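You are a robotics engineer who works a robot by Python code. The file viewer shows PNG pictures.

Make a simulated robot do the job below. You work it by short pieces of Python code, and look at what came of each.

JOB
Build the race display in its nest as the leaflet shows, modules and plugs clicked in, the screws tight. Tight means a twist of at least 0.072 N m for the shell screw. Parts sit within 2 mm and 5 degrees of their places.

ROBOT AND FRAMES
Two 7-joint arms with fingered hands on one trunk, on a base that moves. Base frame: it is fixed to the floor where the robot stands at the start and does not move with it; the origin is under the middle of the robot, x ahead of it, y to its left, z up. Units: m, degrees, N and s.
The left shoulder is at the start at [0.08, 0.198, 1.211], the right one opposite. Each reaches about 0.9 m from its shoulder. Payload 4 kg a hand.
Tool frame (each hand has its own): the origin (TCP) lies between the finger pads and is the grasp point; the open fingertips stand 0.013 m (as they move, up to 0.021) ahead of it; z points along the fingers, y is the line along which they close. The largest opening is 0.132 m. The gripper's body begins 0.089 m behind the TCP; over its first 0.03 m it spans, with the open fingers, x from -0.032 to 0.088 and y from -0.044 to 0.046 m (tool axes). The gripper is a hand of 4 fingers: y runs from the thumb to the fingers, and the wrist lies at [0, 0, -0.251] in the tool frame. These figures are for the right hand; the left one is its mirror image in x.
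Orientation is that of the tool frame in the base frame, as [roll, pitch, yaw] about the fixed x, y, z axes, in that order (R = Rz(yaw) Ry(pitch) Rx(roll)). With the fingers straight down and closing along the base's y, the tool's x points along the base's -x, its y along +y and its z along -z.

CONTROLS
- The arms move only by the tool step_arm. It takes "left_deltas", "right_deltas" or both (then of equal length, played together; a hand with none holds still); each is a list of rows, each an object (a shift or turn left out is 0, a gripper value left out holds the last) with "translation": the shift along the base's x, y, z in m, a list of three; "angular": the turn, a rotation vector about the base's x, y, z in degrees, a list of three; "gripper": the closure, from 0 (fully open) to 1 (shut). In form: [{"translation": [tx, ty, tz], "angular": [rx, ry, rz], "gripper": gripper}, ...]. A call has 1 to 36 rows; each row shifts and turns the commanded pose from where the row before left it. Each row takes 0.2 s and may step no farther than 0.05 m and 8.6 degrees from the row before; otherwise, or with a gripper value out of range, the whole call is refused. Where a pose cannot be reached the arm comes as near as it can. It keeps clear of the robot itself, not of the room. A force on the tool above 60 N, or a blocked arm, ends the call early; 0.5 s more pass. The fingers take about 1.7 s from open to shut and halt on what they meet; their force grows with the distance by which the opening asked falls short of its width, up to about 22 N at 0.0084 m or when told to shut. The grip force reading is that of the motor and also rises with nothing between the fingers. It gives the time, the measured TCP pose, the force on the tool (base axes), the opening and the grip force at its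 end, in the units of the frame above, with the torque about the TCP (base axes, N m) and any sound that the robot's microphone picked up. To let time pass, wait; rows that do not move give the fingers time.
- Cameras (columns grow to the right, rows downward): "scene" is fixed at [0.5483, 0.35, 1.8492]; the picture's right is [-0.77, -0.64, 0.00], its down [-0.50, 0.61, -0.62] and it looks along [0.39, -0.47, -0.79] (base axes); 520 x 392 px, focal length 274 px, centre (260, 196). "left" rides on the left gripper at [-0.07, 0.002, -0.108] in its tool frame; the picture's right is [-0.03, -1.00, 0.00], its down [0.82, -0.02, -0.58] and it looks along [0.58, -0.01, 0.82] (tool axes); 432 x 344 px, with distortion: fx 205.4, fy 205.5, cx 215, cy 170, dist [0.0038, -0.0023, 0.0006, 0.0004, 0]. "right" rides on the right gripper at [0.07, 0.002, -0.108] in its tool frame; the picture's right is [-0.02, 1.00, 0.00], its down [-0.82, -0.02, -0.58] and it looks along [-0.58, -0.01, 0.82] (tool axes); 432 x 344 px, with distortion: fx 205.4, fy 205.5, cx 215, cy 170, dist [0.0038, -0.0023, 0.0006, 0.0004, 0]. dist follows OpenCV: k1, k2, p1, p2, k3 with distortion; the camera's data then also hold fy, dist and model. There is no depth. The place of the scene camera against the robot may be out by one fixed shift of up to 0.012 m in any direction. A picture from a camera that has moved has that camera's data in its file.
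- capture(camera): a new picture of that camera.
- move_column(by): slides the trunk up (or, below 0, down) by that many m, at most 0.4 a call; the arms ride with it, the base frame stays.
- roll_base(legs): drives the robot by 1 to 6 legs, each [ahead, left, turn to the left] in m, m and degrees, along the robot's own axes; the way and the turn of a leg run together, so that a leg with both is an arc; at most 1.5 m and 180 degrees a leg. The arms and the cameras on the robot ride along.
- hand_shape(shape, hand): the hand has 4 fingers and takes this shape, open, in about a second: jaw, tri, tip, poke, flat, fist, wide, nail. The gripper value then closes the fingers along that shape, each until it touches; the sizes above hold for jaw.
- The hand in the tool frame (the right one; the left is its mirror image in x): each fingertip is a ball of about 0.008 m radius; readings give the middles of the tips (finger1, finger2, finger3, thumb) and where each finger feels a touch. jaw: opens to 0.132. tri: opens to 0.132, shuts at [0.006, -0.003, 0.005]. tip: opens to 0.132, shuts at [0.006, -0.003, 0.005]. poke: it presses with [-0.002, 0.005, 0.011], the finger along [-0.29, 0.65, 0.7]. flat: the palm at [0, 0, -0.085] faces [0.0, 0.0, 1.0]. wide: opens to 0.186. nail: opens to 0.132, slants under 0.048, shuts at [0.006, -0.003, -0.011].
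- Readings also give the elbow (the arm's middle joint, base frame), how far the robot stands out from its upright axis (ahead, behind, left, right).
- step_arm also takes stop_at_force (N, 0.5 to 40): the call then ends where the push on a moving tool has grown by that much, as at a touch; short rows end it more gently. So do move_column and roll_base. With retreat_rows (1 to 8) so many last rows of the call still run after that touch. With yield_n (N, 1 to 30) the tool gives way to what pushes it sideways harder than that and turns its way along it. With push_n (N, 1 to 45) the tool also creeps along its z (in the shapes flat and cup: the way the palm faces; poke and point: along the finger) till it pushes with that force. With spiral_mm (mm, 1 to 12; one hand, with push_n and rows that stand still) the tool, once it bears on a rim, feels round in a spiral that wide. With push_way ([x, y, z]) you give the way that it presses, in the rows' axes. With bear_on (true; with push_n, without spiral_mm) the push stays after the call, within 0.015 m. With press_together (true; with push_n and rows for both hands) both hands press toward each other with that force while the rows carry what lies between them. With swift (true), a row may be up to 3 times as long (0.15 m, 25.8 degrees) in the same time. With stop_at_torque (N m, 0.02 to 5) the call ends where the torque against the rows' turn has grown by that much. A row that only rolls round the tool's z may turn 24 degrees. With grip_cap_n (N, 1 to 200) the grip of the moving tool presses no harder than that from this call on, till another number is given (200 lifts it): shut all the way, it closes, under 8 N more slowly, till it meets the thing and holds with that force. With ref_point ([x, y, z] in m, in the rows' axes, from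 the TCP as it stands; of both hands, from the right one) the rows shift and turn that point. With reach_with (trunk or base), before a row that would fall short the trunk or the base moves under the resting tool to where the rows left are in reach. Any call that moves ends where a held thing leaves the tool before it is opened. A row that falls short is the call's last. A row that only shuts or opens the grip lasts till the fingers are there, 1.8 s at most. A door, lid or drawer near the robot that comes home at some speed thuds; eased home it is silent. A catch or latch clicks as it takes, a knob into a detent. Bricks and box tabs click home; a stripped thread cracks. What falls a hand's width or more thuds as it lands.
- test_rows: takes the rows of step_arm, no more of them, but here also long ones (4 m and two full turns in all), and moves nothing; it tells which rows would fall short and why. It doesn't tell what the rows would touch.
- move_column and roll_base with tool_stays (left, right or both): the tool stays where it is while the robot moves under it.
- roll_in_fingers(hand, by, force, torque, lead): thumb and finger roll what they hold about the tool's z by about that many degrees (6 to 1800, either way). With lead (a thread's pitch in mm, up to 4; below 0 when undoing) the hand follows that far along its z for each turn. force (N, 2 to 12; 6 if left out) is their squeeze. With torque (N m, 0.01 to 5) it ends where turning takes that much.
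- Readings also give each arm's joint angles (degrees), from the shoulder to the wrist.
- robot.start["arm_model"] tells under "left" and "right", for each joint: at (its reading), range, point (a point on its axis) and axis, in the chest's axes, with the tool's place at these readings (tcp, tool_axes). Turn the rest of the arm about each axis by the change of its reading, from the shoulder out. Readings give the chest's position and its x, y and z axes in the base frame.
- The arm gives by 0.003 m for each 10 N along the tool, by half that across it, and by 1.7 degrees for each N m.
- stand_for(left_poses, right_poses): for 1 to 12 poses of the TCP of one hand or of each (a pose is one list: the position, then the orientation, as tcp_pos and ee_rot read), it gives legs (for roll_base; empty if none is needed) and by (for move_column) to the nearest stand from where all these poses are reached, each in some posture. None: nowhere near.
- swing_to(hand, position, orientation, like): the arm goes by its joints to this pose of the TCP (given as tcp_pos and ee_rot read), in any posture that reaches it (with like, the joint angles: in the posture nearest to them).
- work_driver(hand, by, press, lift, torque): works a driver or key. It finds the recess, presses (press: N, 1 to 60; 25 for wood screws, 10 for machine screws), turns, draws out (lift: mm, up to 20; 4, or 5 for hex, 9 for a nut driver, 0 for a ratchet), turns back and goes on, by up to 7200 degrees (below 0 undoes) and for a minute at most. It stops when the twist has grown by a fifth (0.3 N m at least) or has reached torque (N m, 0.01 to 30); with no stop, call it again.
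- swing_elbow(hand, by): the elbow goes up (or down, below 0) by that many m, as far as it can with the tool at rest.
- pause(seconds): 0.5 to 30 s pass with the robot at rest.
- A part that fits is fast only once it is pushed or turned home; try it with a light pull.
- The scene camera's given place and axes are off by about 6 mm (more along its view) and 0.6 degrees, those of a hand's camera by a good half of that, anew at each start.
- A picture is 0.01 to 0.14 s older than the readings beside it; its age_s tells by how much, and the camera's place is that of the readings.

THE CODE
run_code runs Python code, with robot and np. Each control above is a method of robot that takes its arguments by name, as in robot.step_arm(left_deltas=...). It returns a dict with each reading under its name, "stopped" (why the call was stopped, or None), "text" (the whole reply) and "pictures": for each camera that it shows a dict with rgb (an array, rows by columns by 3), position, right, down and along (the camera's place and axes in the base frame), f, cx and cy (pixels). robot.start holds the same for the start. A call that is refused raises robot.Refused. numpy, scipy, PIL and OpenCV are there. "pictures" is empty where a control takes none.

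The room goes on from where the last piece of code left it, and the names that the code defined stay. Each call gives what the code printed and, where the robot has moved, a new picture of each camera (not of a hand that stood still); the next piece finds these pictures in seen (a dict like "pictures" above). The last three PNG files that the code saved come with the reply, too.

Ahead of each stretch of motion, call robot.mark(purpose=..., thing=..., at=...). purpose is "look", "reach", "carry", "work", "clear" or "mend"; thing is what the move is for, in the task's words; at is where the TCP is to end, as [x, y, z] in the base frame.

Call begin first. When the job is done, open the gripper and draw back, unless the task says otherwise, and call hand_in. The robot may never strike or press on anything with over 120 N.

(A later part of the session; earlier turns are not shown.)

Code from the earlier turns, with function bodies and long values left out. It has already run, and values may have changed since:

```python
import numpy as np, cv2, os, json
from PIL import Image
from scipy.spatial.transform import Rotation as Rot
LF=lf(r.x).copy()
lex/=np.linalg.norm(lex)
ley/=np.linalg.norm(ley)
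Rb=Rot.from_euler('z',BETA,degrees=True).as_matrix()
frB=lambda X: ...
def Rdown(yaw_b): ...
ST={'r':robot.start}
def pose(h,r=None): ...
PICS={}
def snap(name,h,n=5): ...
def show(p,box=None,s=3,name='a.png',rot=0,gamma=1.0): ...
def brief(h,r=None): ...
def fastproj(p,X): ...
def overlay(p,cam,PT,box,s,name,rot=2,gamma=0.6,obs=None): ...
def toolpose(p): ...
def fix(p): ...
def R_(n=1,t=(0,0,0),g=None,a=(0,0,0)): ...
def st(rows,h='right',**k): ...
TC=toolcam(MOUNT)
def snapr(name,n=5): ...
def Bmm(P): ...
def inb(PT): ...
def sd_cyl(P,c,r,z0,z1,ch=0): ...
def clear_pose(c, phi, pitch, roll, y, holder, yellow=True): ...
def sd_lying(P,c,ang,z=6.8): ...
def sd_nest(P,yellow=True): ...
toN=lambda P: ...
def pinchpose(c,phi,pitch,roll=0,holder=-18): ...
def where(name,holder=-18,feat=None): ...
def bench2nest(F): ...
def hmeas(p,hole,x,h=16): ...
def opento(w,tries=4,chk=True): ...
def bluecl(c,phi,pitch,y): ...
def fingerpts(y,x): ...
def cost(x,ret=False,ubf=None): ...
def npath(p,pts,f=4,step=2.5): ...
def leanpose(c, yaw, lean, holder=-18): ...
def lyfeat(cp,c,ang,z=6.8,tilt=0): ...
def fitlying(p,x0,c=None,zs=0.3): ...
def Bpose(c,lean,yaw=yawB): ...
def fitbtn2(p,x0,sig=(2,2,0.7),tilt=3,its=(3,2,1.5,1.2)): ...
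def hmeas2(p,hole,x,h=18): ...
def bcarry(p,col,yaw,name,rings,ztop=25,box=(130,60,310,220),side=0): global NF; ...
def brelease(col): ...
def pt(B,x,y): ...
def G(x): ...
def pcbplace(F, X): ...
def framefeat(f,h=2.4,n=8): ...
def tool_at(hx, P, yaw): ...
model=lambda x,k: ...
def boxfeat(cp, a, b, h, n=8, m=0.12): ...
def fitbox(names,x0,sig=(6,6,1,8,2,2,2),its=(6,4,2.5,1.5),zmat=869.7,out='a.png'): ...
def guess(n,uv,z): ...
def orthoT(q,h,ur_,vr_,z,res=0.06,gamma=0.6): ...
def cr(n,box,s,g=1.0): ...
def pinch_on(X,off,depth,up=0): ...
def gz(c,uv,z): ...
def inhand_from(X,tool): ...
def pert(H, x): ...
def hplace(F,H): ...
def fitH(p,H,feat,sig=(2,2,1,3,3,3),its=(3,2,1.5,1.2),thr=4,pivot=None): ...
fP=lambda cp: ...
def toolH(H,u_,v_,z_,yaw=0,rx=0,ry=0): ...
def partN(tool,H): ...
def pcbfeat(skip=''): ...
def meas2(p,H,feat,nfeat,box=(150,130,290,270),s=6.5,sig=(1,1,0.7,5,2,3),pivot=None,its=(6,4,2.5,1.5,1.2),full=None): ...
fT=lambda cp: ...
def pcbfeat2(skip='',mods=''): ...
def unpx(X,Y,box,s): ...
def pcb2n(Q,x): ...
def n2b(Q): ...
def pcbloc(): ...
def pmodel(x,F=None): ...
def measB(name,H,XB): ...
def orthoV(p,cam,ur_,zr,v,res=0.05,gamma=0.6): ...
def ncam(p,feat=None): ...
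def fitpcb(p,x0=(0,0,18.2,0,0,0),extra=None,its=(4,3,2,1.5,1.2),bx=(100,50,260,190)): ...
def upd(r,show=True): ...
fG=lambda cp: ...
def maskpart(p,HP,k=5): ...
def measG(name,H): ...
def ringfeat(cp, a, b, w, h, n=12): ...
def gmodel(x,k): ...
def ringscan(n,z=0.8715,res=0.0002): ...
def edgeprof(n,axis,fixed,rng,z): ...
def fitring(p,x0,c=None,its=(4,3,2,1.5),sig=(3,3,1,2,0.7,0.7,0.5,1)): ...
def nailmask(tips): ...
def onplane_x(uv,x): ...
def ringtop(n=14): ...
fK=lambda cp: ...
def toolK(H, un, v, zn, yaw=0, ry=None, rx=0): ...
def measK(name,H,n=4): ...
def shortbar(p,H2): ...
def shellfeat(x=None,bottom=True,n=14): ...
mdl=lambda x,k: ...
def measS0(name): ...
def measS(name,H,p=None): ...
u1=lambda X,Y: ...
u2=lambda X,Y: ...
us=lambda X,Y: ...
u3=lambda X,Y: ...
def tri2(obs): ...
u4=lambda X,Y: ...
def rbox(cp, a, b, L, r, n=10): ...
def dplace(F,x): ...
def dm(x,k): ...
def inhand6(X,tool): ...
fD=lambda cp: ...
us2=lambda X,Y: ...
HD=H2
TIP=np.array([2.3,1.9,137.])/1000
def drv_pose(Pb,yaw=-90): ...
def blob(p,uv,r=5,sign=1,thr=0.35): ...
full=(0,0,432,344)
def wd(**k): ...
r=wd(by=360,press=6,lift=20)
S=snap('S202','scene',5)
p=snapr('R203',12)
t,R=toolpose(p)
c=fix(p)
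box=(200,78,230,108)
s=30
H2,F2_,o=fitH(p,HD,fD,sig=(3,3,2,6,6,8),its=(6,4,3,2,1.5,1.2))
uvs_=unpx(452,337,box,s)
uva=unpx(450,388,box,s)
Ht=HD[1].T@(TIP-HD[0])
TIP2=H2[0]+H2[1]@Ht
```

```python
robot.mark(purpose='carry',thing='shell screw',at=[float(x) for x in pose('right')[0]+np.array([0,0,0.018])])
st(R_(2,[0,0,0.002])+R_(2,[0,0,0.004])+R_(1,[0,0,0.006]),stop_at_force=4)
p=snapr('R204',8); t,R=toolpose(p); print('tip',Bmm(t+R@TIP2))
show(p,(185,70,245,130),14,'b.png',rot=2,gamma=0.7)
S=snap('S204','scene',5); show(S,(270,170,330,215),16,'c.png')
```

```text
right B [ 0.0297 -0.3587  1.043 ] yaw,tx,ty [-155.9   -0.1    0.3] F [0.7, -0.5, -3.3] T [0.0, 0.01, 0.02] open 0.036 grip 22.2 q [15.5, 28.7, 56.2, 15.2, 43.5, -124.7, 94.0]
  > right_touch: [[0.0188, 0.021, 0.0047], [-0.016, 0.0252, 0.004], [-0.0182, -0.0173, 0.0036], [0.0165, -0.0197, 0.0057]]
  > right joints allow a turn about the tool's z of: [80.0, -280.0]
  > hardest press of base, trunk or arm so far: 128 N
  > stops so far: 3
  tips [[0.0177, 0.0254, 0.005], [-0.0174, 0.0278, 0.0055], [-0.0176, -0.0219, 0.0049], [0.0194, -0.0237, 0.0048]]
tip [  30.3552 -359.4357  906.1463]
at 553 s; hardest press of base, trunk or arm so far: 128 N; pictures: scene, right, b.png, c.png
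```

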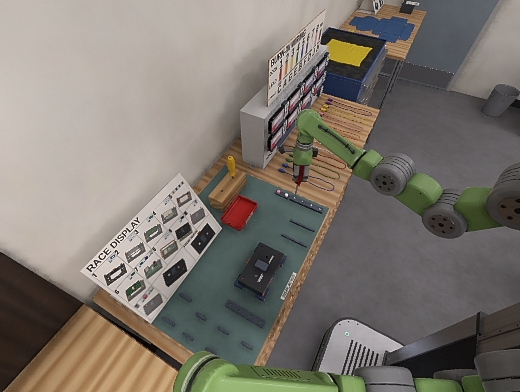

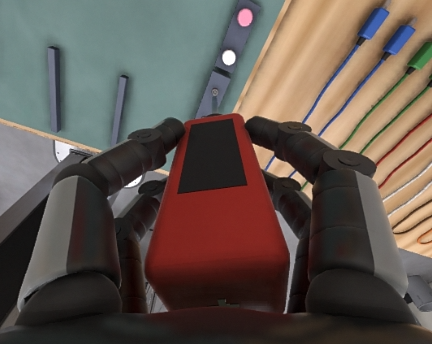

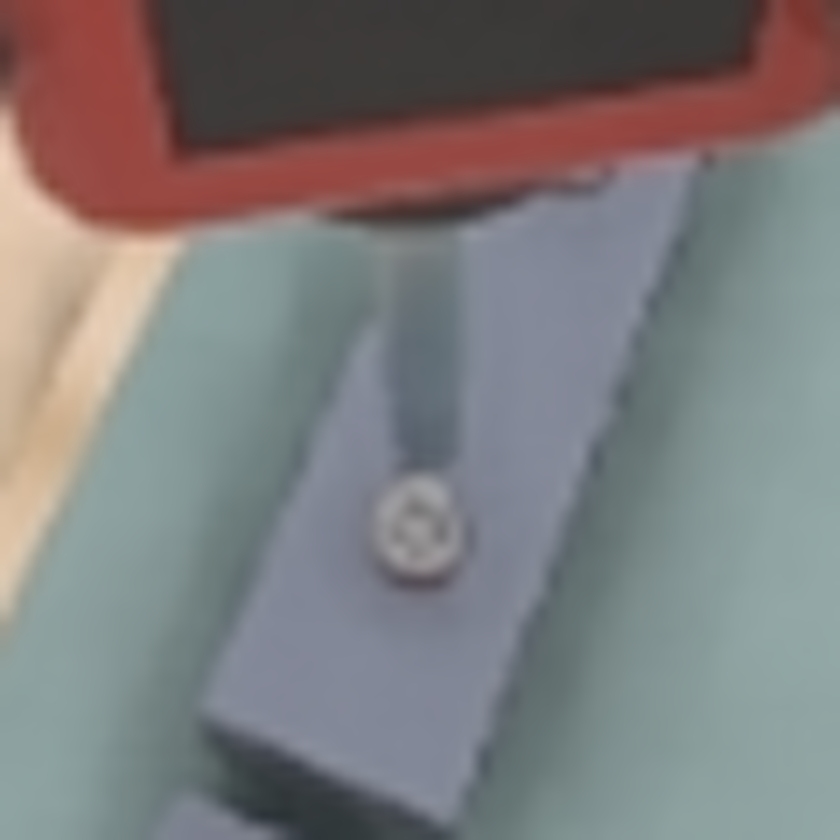

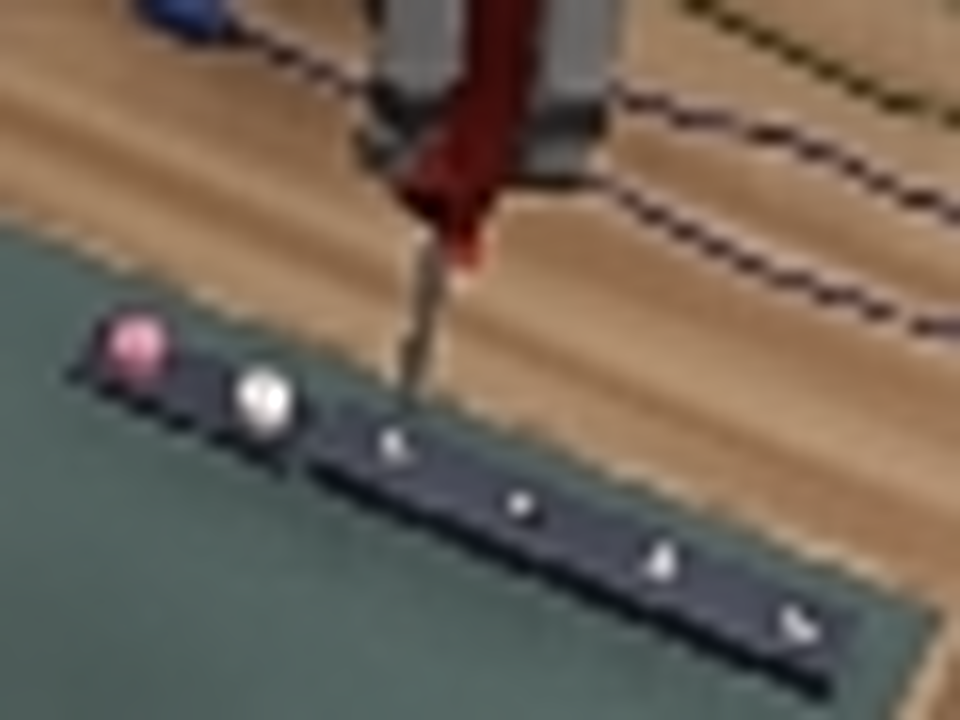

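```python
p=snapr('R205',16); t,R=toolpose(p); c=fix(p)
box=(200,78,230,108); s=30
show(p,box,s,'a.png',rot=2,gamma=0.7)
show(PICS['R2'],(115,180,140,205),36,'b.png',rot=2)
uvs_=unpx(417,528,(185,70,245,130),14); print(uvs_,guess('R205',uvs_,0.885),'tip',Bmm(t+R@TIP2))
# closest pictures of the screws so far
best=[]
for n,q in PICS.items():
    if n.startswith('R') and 'position' in q:
        for u_ in (32,-8,-48,-88):
            P=frB(np.array([u_/1000,-0.36,0.885])); d=P-q['position']
            if d@q['along']>0.02:
                uv=fastproj(q,P[None])[0]
                if 0<uv[0]<432 and 0<uv[1]<344: best.append((round(float(d@q['along']),3),n,u_,uv.round(0)))
print(sorted(best,key=lambda x:x[0])[:12])
show(PICS['R198'],None,2,'c.png',rot=2)
```

```text
[214.6786  91.75  ] [  31.0128 -360.1664  885.    ] tip [  30.3552 -359.4357  906.1463]
[(0.029, 'R171', -48, array([150., 273.])), (0.029, 'R172', -48, array([191., 211.])), (0.083, 'R26', -48, array([341., 211.])), (0.083, 'R27', -48, array([312., 202.])), (0.092, 'R166', -88, array([ 99., 144.])), (0.092, 'R169', -88, array([ 97., 143.])), (0.093, 'R167', -88, array([ 53., 133.])), (0.094, 'R25', -88, array([167., 151.])), (0.094, 'R168', -88, array([ 33., 127.])), (0.108, 'R4', -8, array([231., 179.])), (0.129, 'R38', -48, array([366., 178.])), (0.183, 'R45', -48, array([ 11., 127.]))]
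at 553 s; hardest press of base, trunk or arm so far: 128 N; pictures: a.png, b.png, c.png
```

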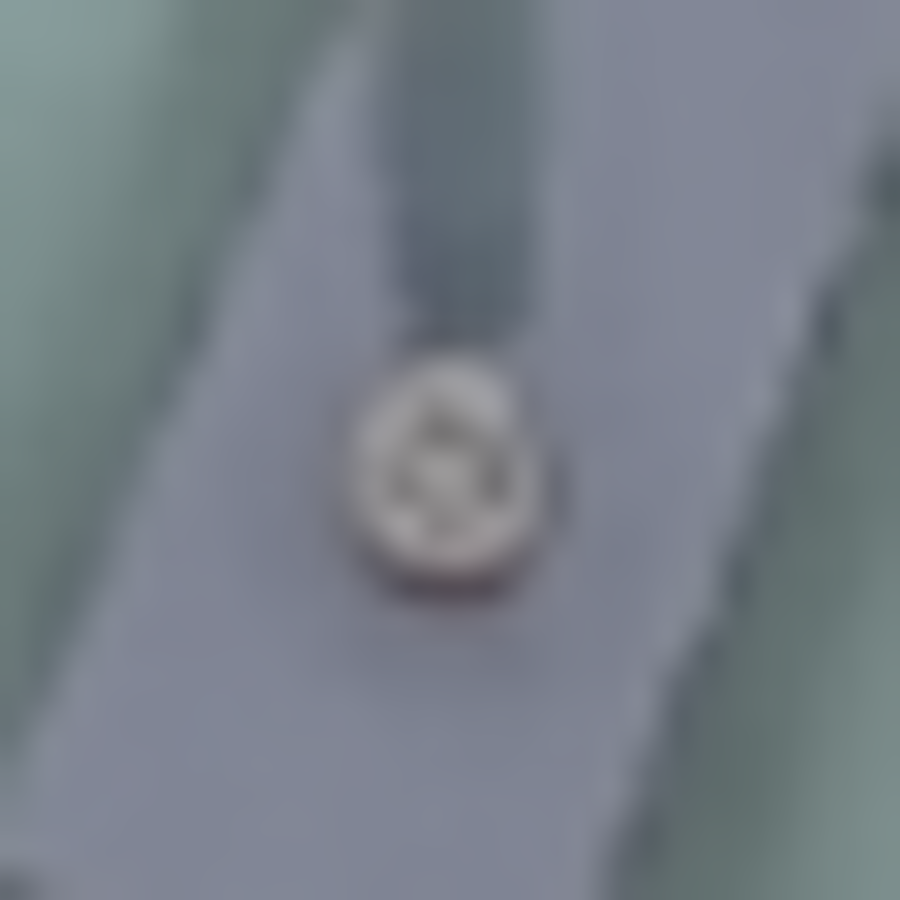

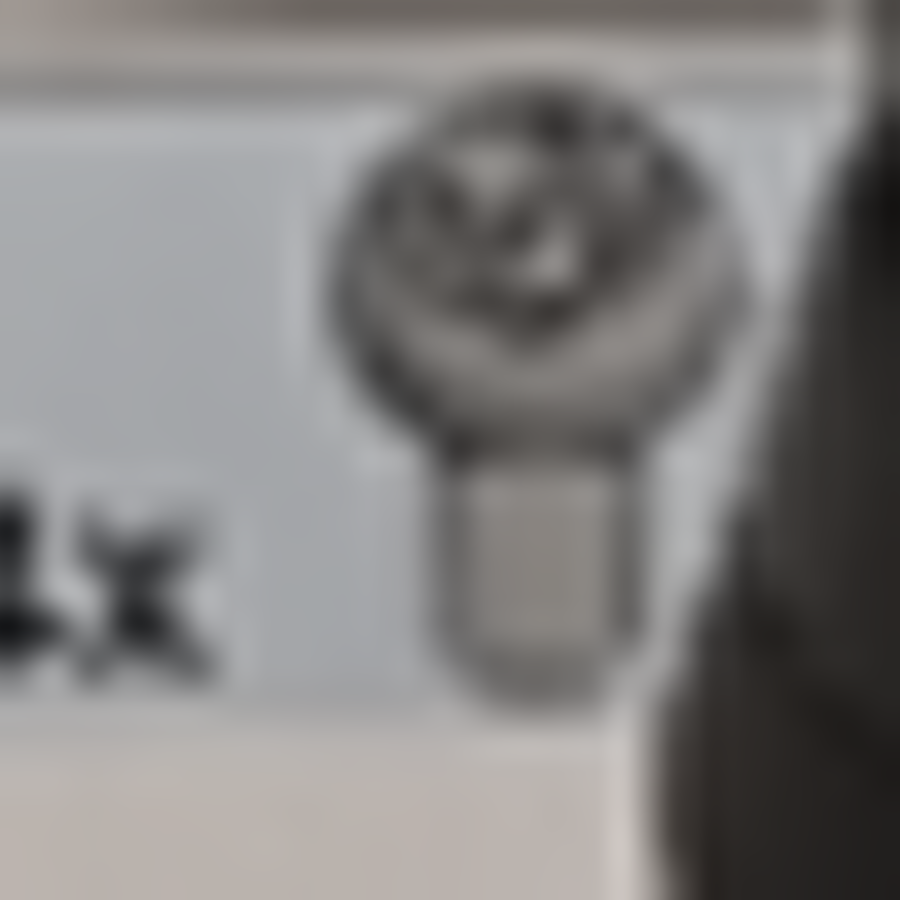

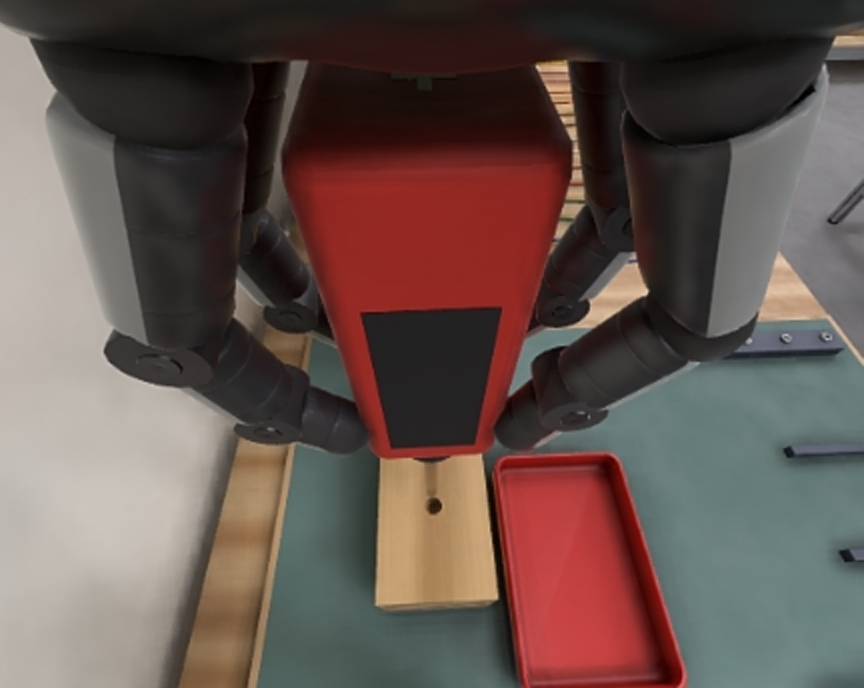

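```python
TIP2=np.array([0.00107,0.00035,0.1369])
def tipB(): 
    t,R=pose('right'); return Bmm(t+R@TIP2)
robot.mark(purpose='mend',thing='shell screw',at=[float(x) for x in pose('right')[0]+np.array([0,0,-0.022])])
st(R_(1,[0.0006,-0.0005,-0.005])+R_(2,[0,0,-0.005])+R_(12,[0,0,-0.001]),stop_at_force=2.0)
print('tip',tipB())
r=upd(robot.pause(seconds=0.5)); brief('right'); print(r['text'].split('right_contact_force')[1][:200])
p=snapr('R206',12); t,R=toolpose(p); print('tip',Bmm(t+R@TIP2))
show(p,box,s,'a.png',rot=2,gamma=0.7)
```

```text
STOPPED: stopped in row 8 (right hand): the force on the tool changed by as much as was asked; the commanded pose now lies on the row's line, as far along as the tool got
right B [ 0.0313 -0.3599  1.0236] yaw,tx,ty [-155.9   -0.1    0.3] F [-0.5, 0.4, -4.0] T [-0.01, -0.05, 0.0] open 0.036 grip 21.8 q [15.5, 28.9, 53.3, 15.9, 41.7, -121.6, 92.1]
  > right_touch: [[0.0177, 0.0201, 0.0055], [-0.0161, 0.0258, 0.0046], [-0.0173, -0.0171, 0.004], [0.0159, -0.0195, 0.0052]]
  > right joints allow a turn about the tool's z of: [80.0, -280.0]
  > hardest press of base, trunk or arm so far: 128 N
  > stops so far: 3
  > stopped in row 8 (right hand): the force on the tool changed by as much as was asked; the commanded pose now lies on the row's line, as far along as the tool got
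  tips [[0.0177, 0.0254, 0.005], [-0.0174, 0.0278, 0.0055], [-0.0176, -0.0219, 0.0049], [0.0194, -0.0237, 0.0048]]
tip [  31.7702 -360.0342  886.6963]
right B [ 0.0311 -0.3598  1.0238] yaw,tx,ty [-155.9   -0.1    0.3] F [-0.5, -0.9, -3.4] T [0.02, -0.02, 0.02] open 0.036 grip 22.0 q [15.5, 28.8, 53.3, 15.9, 41.7, -121.6, 92.1]
: [-0.5, -0.9, -3.4]
right_mean force: [-0.02, 0.16, -2.94]
right_wrist_torque: [0.02, -0.02, 0.02]
right_opening: 0.036
right_grip_force: 22.0
right_shape: jaw
right_fingertips: [[0.0177, 0.0254, 0.0
tip [  32.2685 -360.0143  887.0589]
at 555 s; hardest press of base, trunk or arm so far: 128 N; pictures: scene, right, a.png
```

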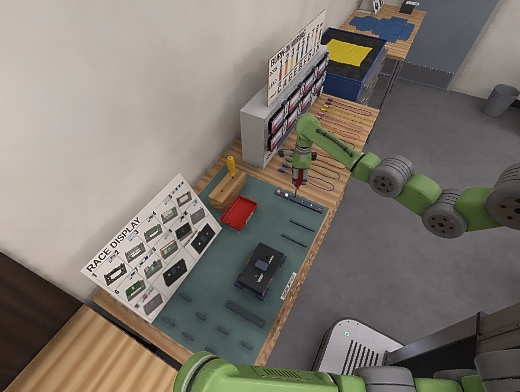

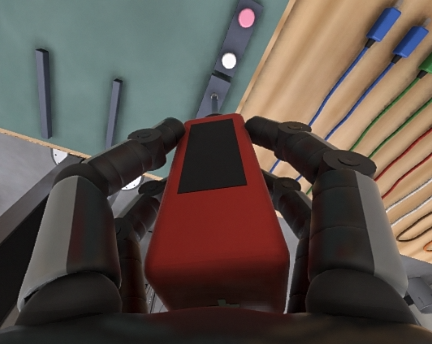

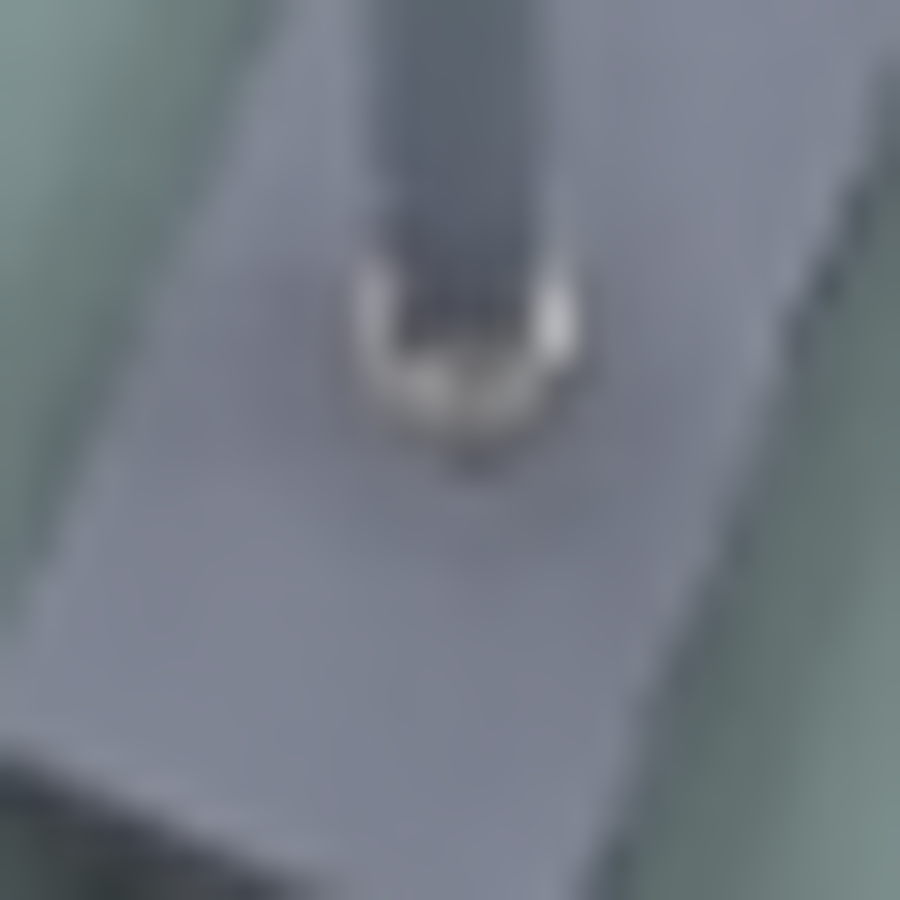

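```python
def q(r=None):
    r=r or ST['r']; t,R=pose('right',r); e=Rot.from_matrix(Rb.T@R@(Rb.T@Rdown(0)).T).as_euler('zxy',degrees=True)
    print('tip',tipB().round(1),'ang',e.round(1),'F',r['right_contact_force'],r.get('right_mean force'),'T',r['right_wrist_torque'],'|',r.get('stopped'),r.get('heard'))
def turnpush(deg,n,push=5,still=2,**k):
    t,R=pose('right')
    rows=R_(n,a=(0,0,deg/n))+R_(still) if n else R_(still)
    r=upd(robot.step_arm(right_deltas=rows,push_n=push,ref_point=[float(x) for x in R@TIP2],**k)); q(r); return r
robot.mark(purpose='mend',thing='shell screw',at=[float(x) for x in pose('right')[0]+np.array([0,0,-0.002])])
r=turnpush(0,0,5,4); print([l for l in r['text'].split('\n') if not l.startswith(('left_','right_','chest','trunk','stands','robot'))])
p=snapr('R207',8); show(p,box,s,'a.png',rot=2,gamma=0.7)
```

```text
tip [  31.7 -359.7  886.3] ang [-155.9   -0.2    0.1] F [0.0, 0.1, 2.8] [0.05, 0.03, 0.53] T [-0.02, 0.01, 0.04] | None None
['time: 556.5', "right joints allow a turn about the tool's z of: [80.0, -280.0]", 'hardest press of base, trunk or arm so far: 128 N', 'stops so far: 3']
at 556 s; hardest press of base, trunk or arm so far: 128 N; pictures: scene, a.png
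```

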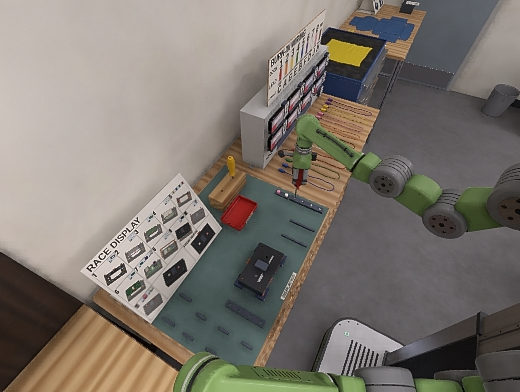

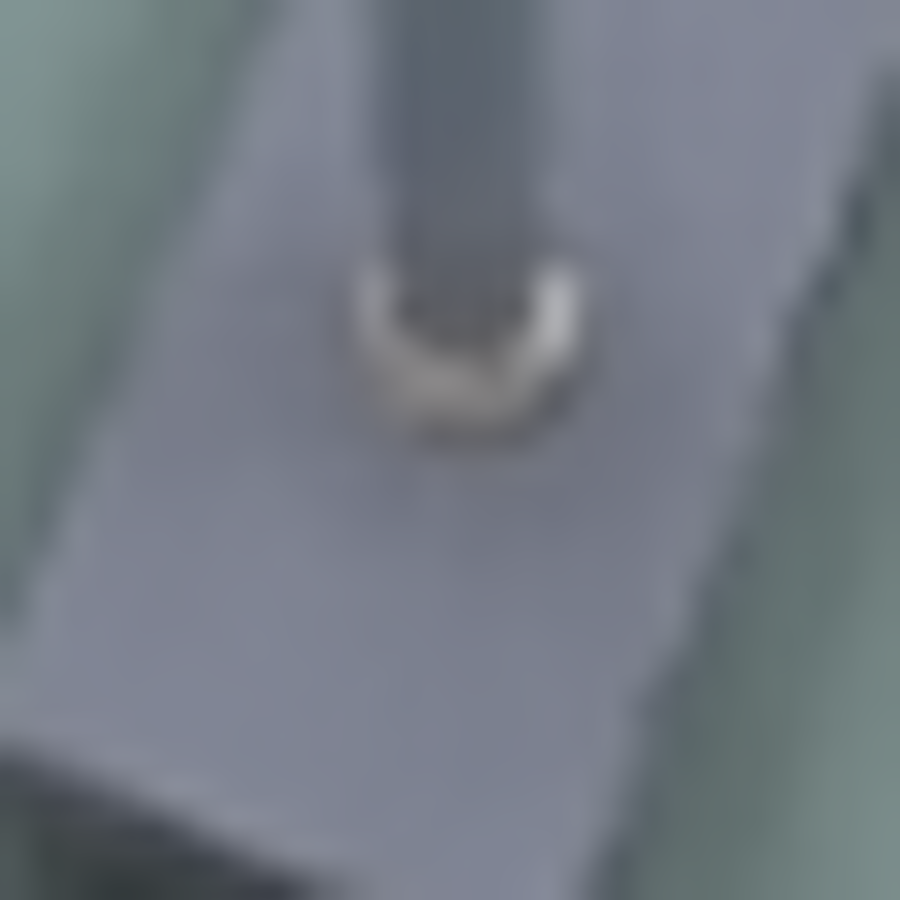

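```python
ims=[]
for i in range(3):
    r=turnpush(22,4,5,2)
    p=snapr('R208_%d'%i,6); a=p['rgbf'][box[1]:box[3],box[0]:box[2]].astype(np.float32)
    ims.append(np.rot90((np.clip(cv2.resize(a,None,fx=15,fy=15,interpolation=cv2.INTER_CUBIC)/255,0,1)**0.7*255).astype(np.uint8),2))
    print(r['right_fingertips'])
Image.fromarray(np.hstack(ims)).save('a.png')
```

```text
tip [  31.7 -359.6  886.3] ang [-134.    -0.2    0.1] F [0.1, 0.6, 1.5] [0.19, -0.05, 2.03] T [0.0, -0.01, 0.02] | None None
[[0.0177, 0.0254, 0.005], [-0.0174, 0.0278, 0.0055], [-0.0176, -0.0219, 0.0049], [0.0194, -0.0237, 0.0048]]
tip [  31.  -359.4  886.4] ang [-111.9   -0.2    0.2] F [-0.5, -0.8, 1.1] [0.25, -0.26, 1.43] T [0.04, -0.04, -0.01] | None None
[[0.0177, 0.0254, 0.005], [-0.0174, 0.0278, 0.0055], [-0.0176, -0.0219, 0.0049], [0.0194, -0.0237, 0.0048]]
tip [  31.5 -359.5  886.3] ang [-90.   -0.4   0.1] F [-0.3, 0.1, 2.4] [0.42, -0.16, 2.22] T [0.02, 0.01, 0.02] | None None
[[0.0177, 0.0254, 0.005], [-0.0174, 0.0278, 0.0055], [-0.0176, -0.0219, 0.0049], [0.0194, -0.0237, 0.0048]]
at 564 s; hardest press of base, trunk or arm so far: 128 N; pictures: scene, right, a.png
```

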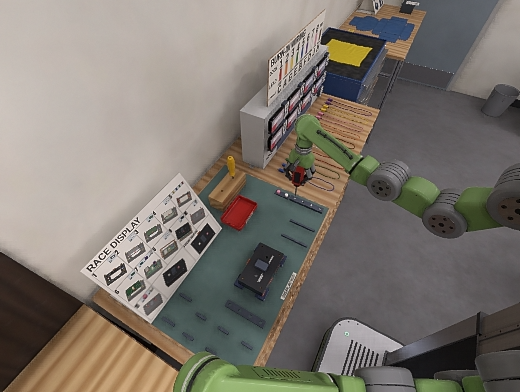

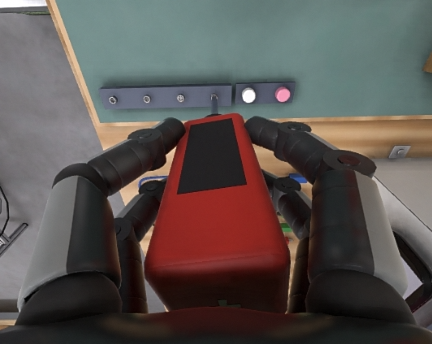

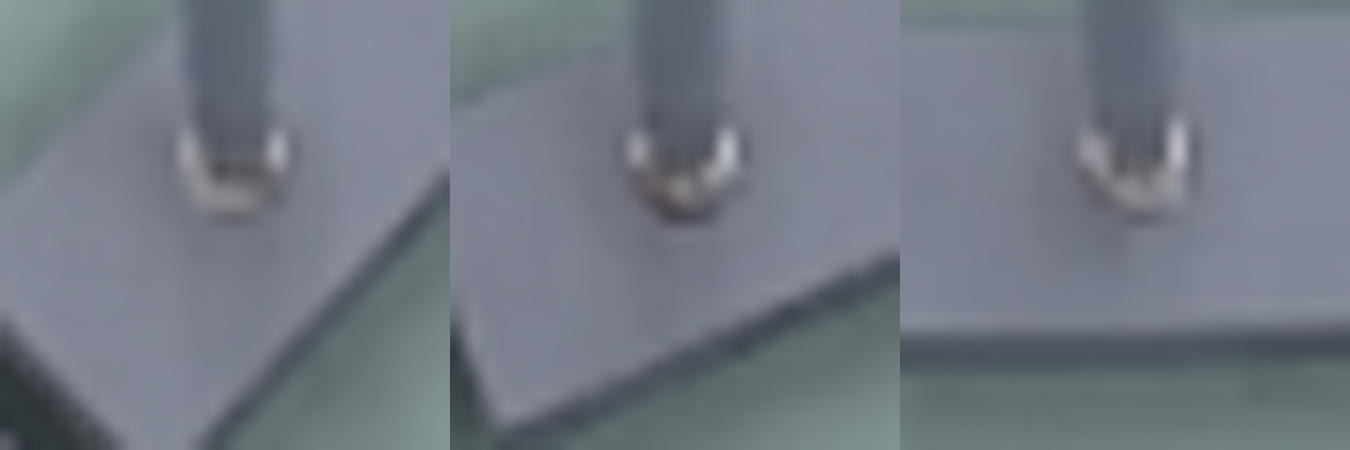

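```python
robot.mark(purpose='carry',thing='shell screw',at=[float(x) for x in pose('right')[0]+np.array([0,0,0.008])])
r=upd(robot.step_arm(right_deltas=R_(4,[0,0,0.001])+R_(3,[0,0,0.0018]))); q()
p=snapr('R209',12); t,R=toolpose(p); print('tip',Bmm(t+R@TIP2))
show(p,box,s,'a.png',rot=2,gamma=0.7)
show(p,(100,70,300,120),7,'b.png',rot=2)
```

```text
tip [  30.7 -359.4  895.2] ang [-90.   -0.4   0.2] F [-0.3, -0.1, -3.4] None T [0.0, 0.01, 0.02] | None None
tip [  31.3245 -360.033   894.2284]
at 565 s; hardest press of base, trunk or arm so far: 128 N; pictures: scene, right, a.png, b.png
```

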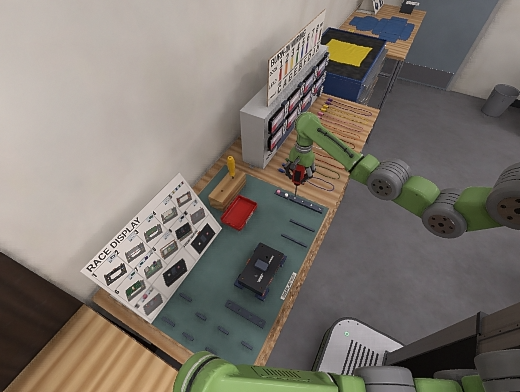

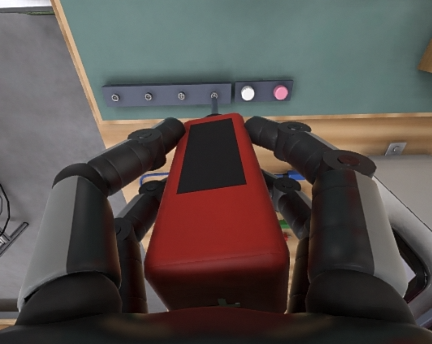

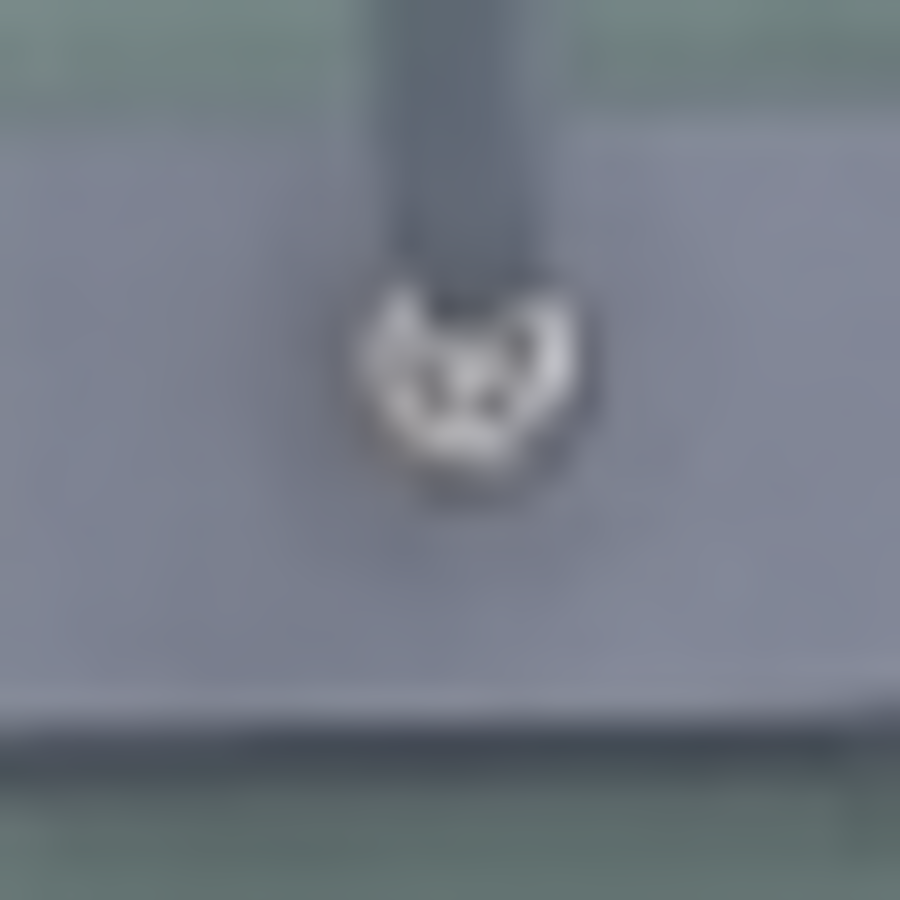

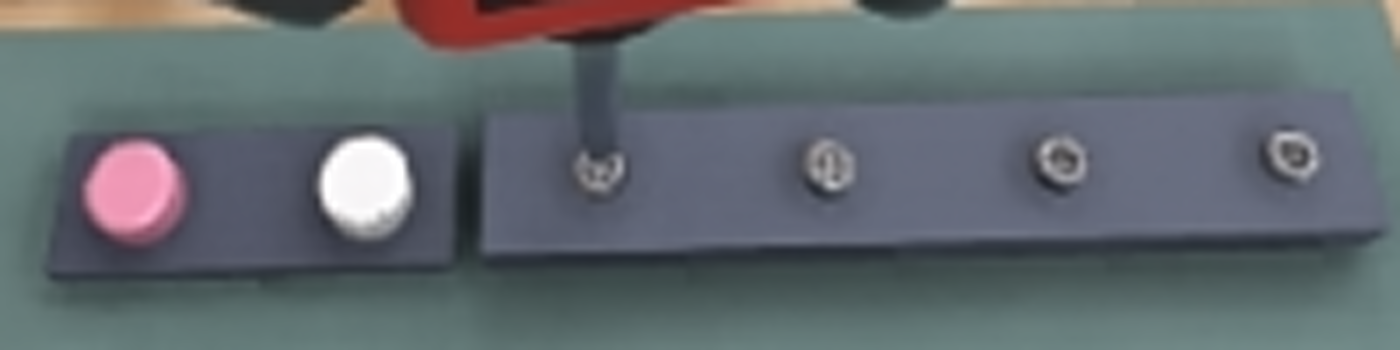

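```python
def patch(n,P,half=6,res=0.06,gam=0.8):
    p=PICS[n]; c=fix(p)
    us=np.arange(half,-half,-res); U,V=np.meshgrid(us,us,indexing='ij')
    X=frB(np.c_[(P[0]+U.ravel())/1000,(P[1]+V.ravel())/1000,np.full(U.size,P[2]/1000)])
    uv=fastproj(c,X).reshape(U.shape+(2,)).astype(np.float32)
    im=cv2.remap(p['rgbf'].astype(np.float32),uv[...,0],uv[...,1],cv2.INTER_LANCZOS4)
    return (np.clip(im/210,0,1)**gam*255).astype(np.uint8)
rows_=[]
for u_ in (31.5,-8,-48,-88):
    rows_.append(np.hstack([patch(n,(u_,-360,885)) for n in ('R199','R200','R201','R205','R208_2','R209')]))
Image.fromarray(np.vstack(rows_)).save('a.png')
```

```text
at 565 s; hardest press of base, trunk or arm so far: 128 N; pictures: a.png
```

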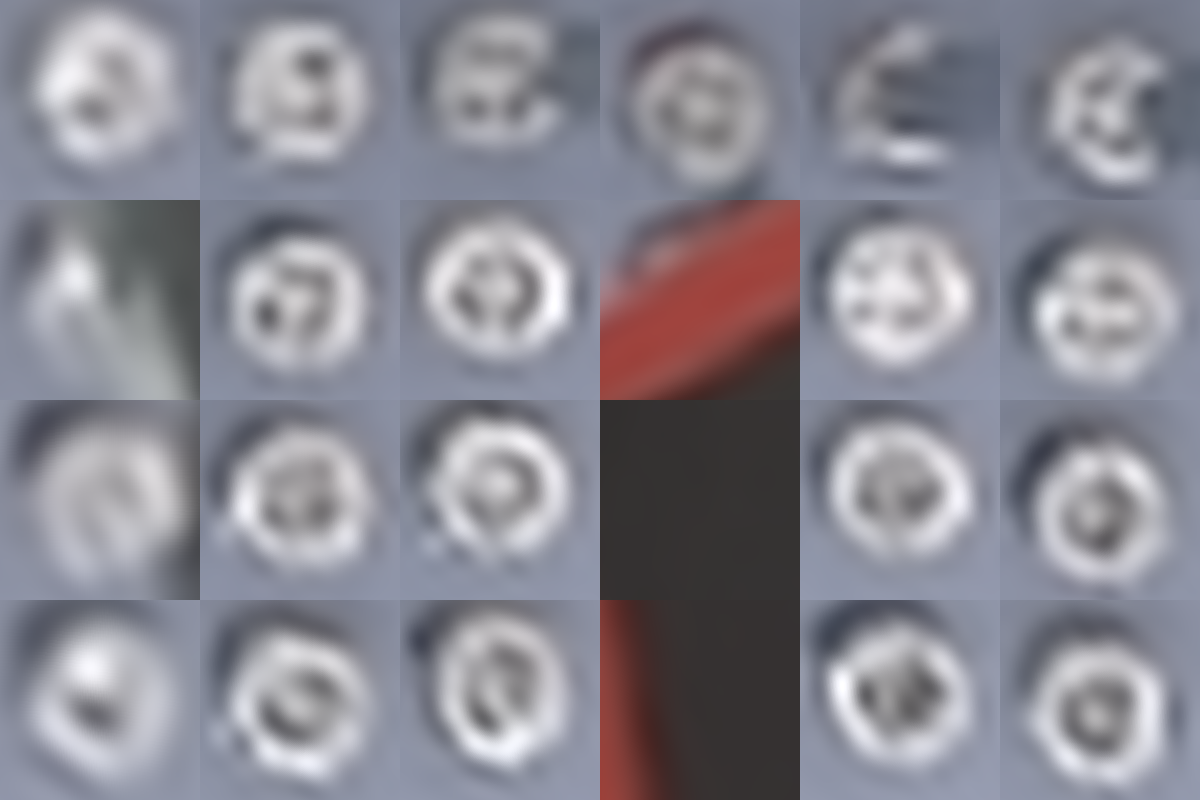

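```python
ims=[np.rot90(PICS[n].get('rgbf',PICS[n]['rgb']).astype(np.uint8),2) for n in ['R192','R193','R194','R195','R196','R197']]
Image.fromarray(np.vstack([np.hstack(ims[:3]),np.hstack(ims[3:])])).save('a.png')
# where is the screw icon in 3D?
print(LF, lex, ley)
```

```text
[[ 0.97    0.4055  0.878 ]
 [ 1.0467 -0.004   0.878 ]
 [ 1.1901  0.0229  1.1421]
 [ 1.1134  0.4324  1.1421]] [ 0.1843 -0.9829  0.    ] [0.4752 0.0891 0.8753]
at 565 s; hardest press of base, trunk or arm so far: 128 N; pictures: a.png
```

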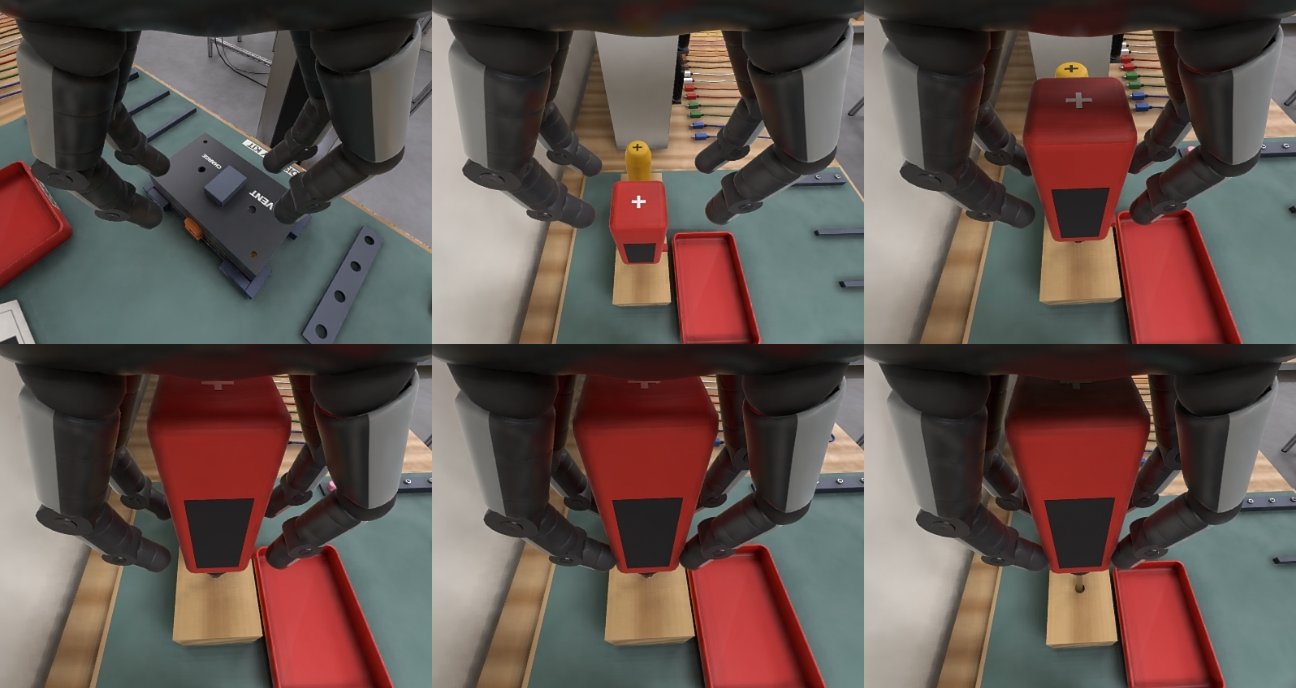

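```python
p=PICS['R209']; t,R=toolpose(p)
print('screw',guess('R209',unpx(470,365,box,s),0.8855),'tip',Bmm(t+R@TIP2), tipB())
for u_ in [(181,96),(148,97),(115,98)]: print(guess('R209',blob(p,u_)[0],0.885))
def slide(du,dv,push=4,n=2,still=2,deg=0,**k):
    t,R=pose('right')
    rows=R_(n,t=(du/n/1000,dv/n/1000,0),a=(0,0,deg/n))+R_(still)
    r=upd(robot.step_arm(right_deltas=rows,push_n=push,ref_point=[float(x) for x in R@TIP2],**k)); q(r); return r
robot.mark(purpose='mend',thing='shell screw',at=[float(x) for x in pose('right')[0]+np.array([0,0,-0.009])])
r=upd(robot.step_arm(right_deltas=R_(2,[0.0001,0.0005,-0.003]))); q()
r=slide(0,0,4,1,5)
```

```text
screw [  30.7599 -360.6029  885.5   ] tip [  31.3245 -360.033   894.2284] [  30.7441 -359.354   895.1955]
[  -8.6547 -360.4917  885.    ]
[ -48.771  -360.2466  885.    ]
[ -88.7591 -360.0261  885.    ]
tip [  30.5 -358.4  887.8] ang [-90.   -0.3   0.2] F [0.0, 0.3, -3.5] None T [0.01, 0.01, 0.04] | None None
tip [  32.3 -357.6  885.5] ang [-90.1  -0.5   0.1] F [-0.1, 0.2, 1.5] [-0.03, 0.03, 0.52] T [-0.04, -0.02, -0.03] | None None
at 568 s; hardest press of base, trunk or arm so far: 128 N; pictures: scene, right
```

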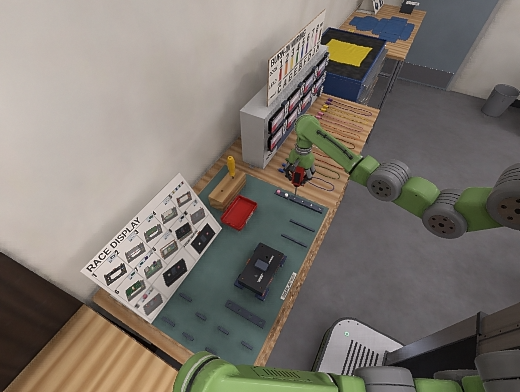

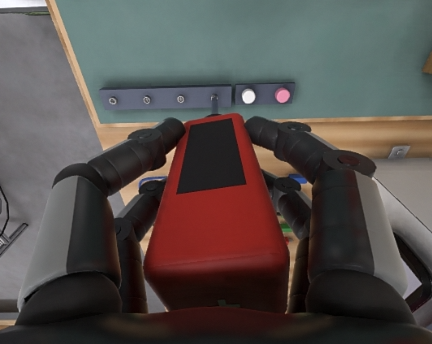

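```python
def tile(name,n=6,sc=15):
    p=snapr(name,n); a=p['rgbf'][box[1]:box[3],box[0]:box[2]].astype(np.float32)
    t,R=toolpose(p); c=fix(p)
    S=np.array([guess(name,blob(p,fastproj(c,frB(np.array([u_,-360.2,885])/1000)[None])[0])[0],0.885)-np.array([u_,-360.2,885]) for u_ in (-8.3,-48.3)])
    print('   cam tip',Bmm(t+R@TIP2).round(1),'rel. to screw row',(Bmm(t+R@TIP2)-np.array([31.7,-360.2,885])-S.mean(0)).round(1))
    return np.rot90((np.clip(cv2.resize(a,None,fx=sc,fy=sc,interpolation=cv2.INTER_CUBIC)/255,0,1)**0.7*255).astype(np.uint8),2)
ims=[tile('R210_0')]
for i in range(2):
    r=slide(-0.2,-1.2,4,2,3); ims.append(tile('R210_%d'%(i+1)))
Image.fromarray(np.hstack(ims)).save('a.png')
```

```text
cam tip [  32.2 -358.2  886.3] rel. to screw row [0.1 1.4 1.3]
tip [  31.2 -359.5  886.3] ang [-90.1  -0.2   0.1] F [-0.2, 0.8, 1.9] [-0.16, 0.71, 0.12] T [0.01, 0.0, 0.01] | None None
   cam tip [  32.3 -359.3  886.2] rel. to screw row [-0.1  0.5  1.2]
tip [  29.8 -360.   886. ] ang [-90.1  -0.1   0.1] F [0.6, 0.5, 0.6] [0.11, 0.87, 0.06] T [0.05, 0.02, 0.02] | None None
   cam tip [  31.4 -360.6  886.3] rel. to screw row [-0.  -0.3  1.3]
at 570 s; hardest press of base, trunk or arm so far: 128 N; pictures: scene, a.png
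```

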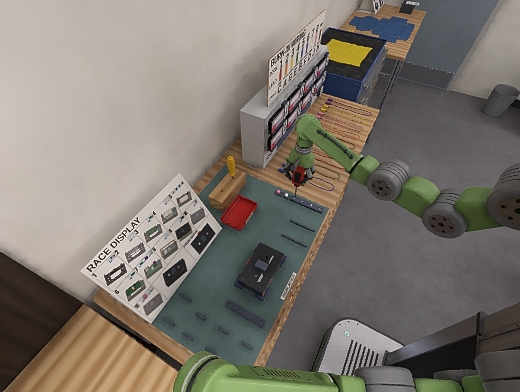

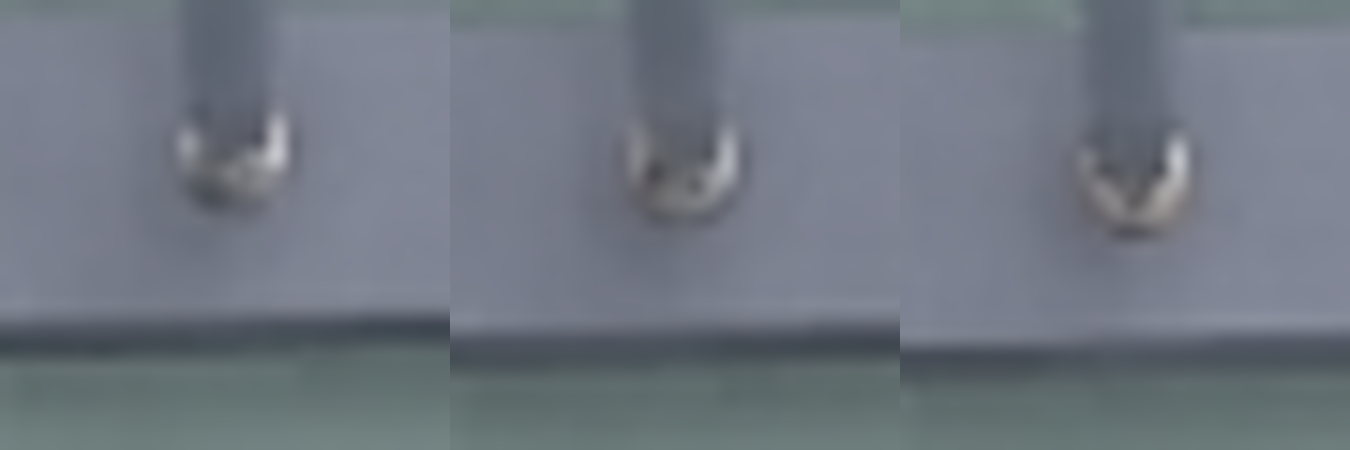

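```python
r=slide(0.0,0.7,12,1,6); print([l for l in r['text'].split('\n') if not l.startswith(('left_','right_','chest','trunk','stands','robot'))]); print(r['right_fingertips'])
ims=[tile('R211')]
Image.fromarray(np.hstack(ims)).save('a.png')
```

```text
tip [  33.4 -360.5  885.5] ang [-90.   -0.3  -0.2] F [-0.3, 0.4, 8.5] [-0.35, 0.56, 8.18] T [0.05, -0.01, 0.01] | None None
['time: 571.7', "right joints allow a turn about the tool's z of: [150.0, -210.0]", 'hardest press of base, trunk or arm so far: 128 N', 'stops so far: 3']
[[0.0177, 0.0254, 0.005], [-0.0174, 0.0278, 0.0055], [-0.0176, -0.0219, 0.0049], [0.0194, -0.0237, 0.0048]]
   cam tip [  33.8 -359.3  885.7] rel. to screw row [1.  0.7 0.7]
at 575 s; hardest press of base, trunk or arm so far: 128 N; pictures: scene, a.png
```

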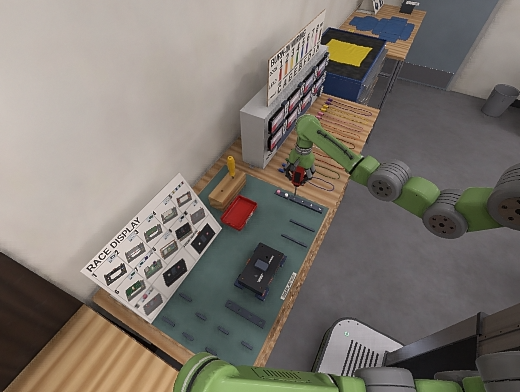

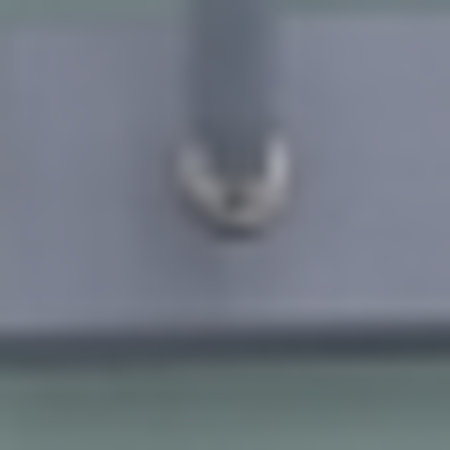

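```python
ims=[tile('R212_%d'%i,1) for i in range(3)]
r=upd(robot.pause(seconds=0.5)); q(); print(r['time'],[l for l in r['text'].split('\n') if not l.startswith(('left_','right_','chest','trunk','stands','robot'))])
ims2=[tile('R213_%d'%i,1) for i in range(3)]
Image.fromarray(np.vstack([np.hstack(ims),np.hstack(ims2)])).save('a.png')
show(PICS['R213_2'],(100,70,300,120),7,'b.png',rot=2)
```

```text
cam tip [  33.8 -359.3  885.7] rel. to screw row [1.2 0.2 0.7]
   cam tip [  33.8 -359.3  885.7] rel. to screw row [1.3 0.2 0.7]
   cam tip [  33.8 -359.3  885.7] rel. to screw row [1.2 0.3 0.7]
tip [  33.4 -360.7  885.3] ang [-90.   -0.3  -0.2] F [-0.4, 1.2, 8.0] [-0.35, 0.23, 7.93] T [0.09, 0.02, 0.01] | None None
580.9 ['time: 580.9', 'hardest press of base, trunk or arm so far: 128 N', 'stops so far: 3']
   cam tip [  33.8 -359.4  885.6] rel. to screw row [1.3 0.2 0.6]
   cam tip [  33.8 -359.4  885.6] rel. to screw row [1.3 0.1 0.6]
   cam tip [  33.7 -359.6  885.6] rel. to screw row [0.9 0.3 0.6]
at 583 s; hardest press of base, trunk or arm so far: 128 N; pictures: scene, a.png, b.png
```

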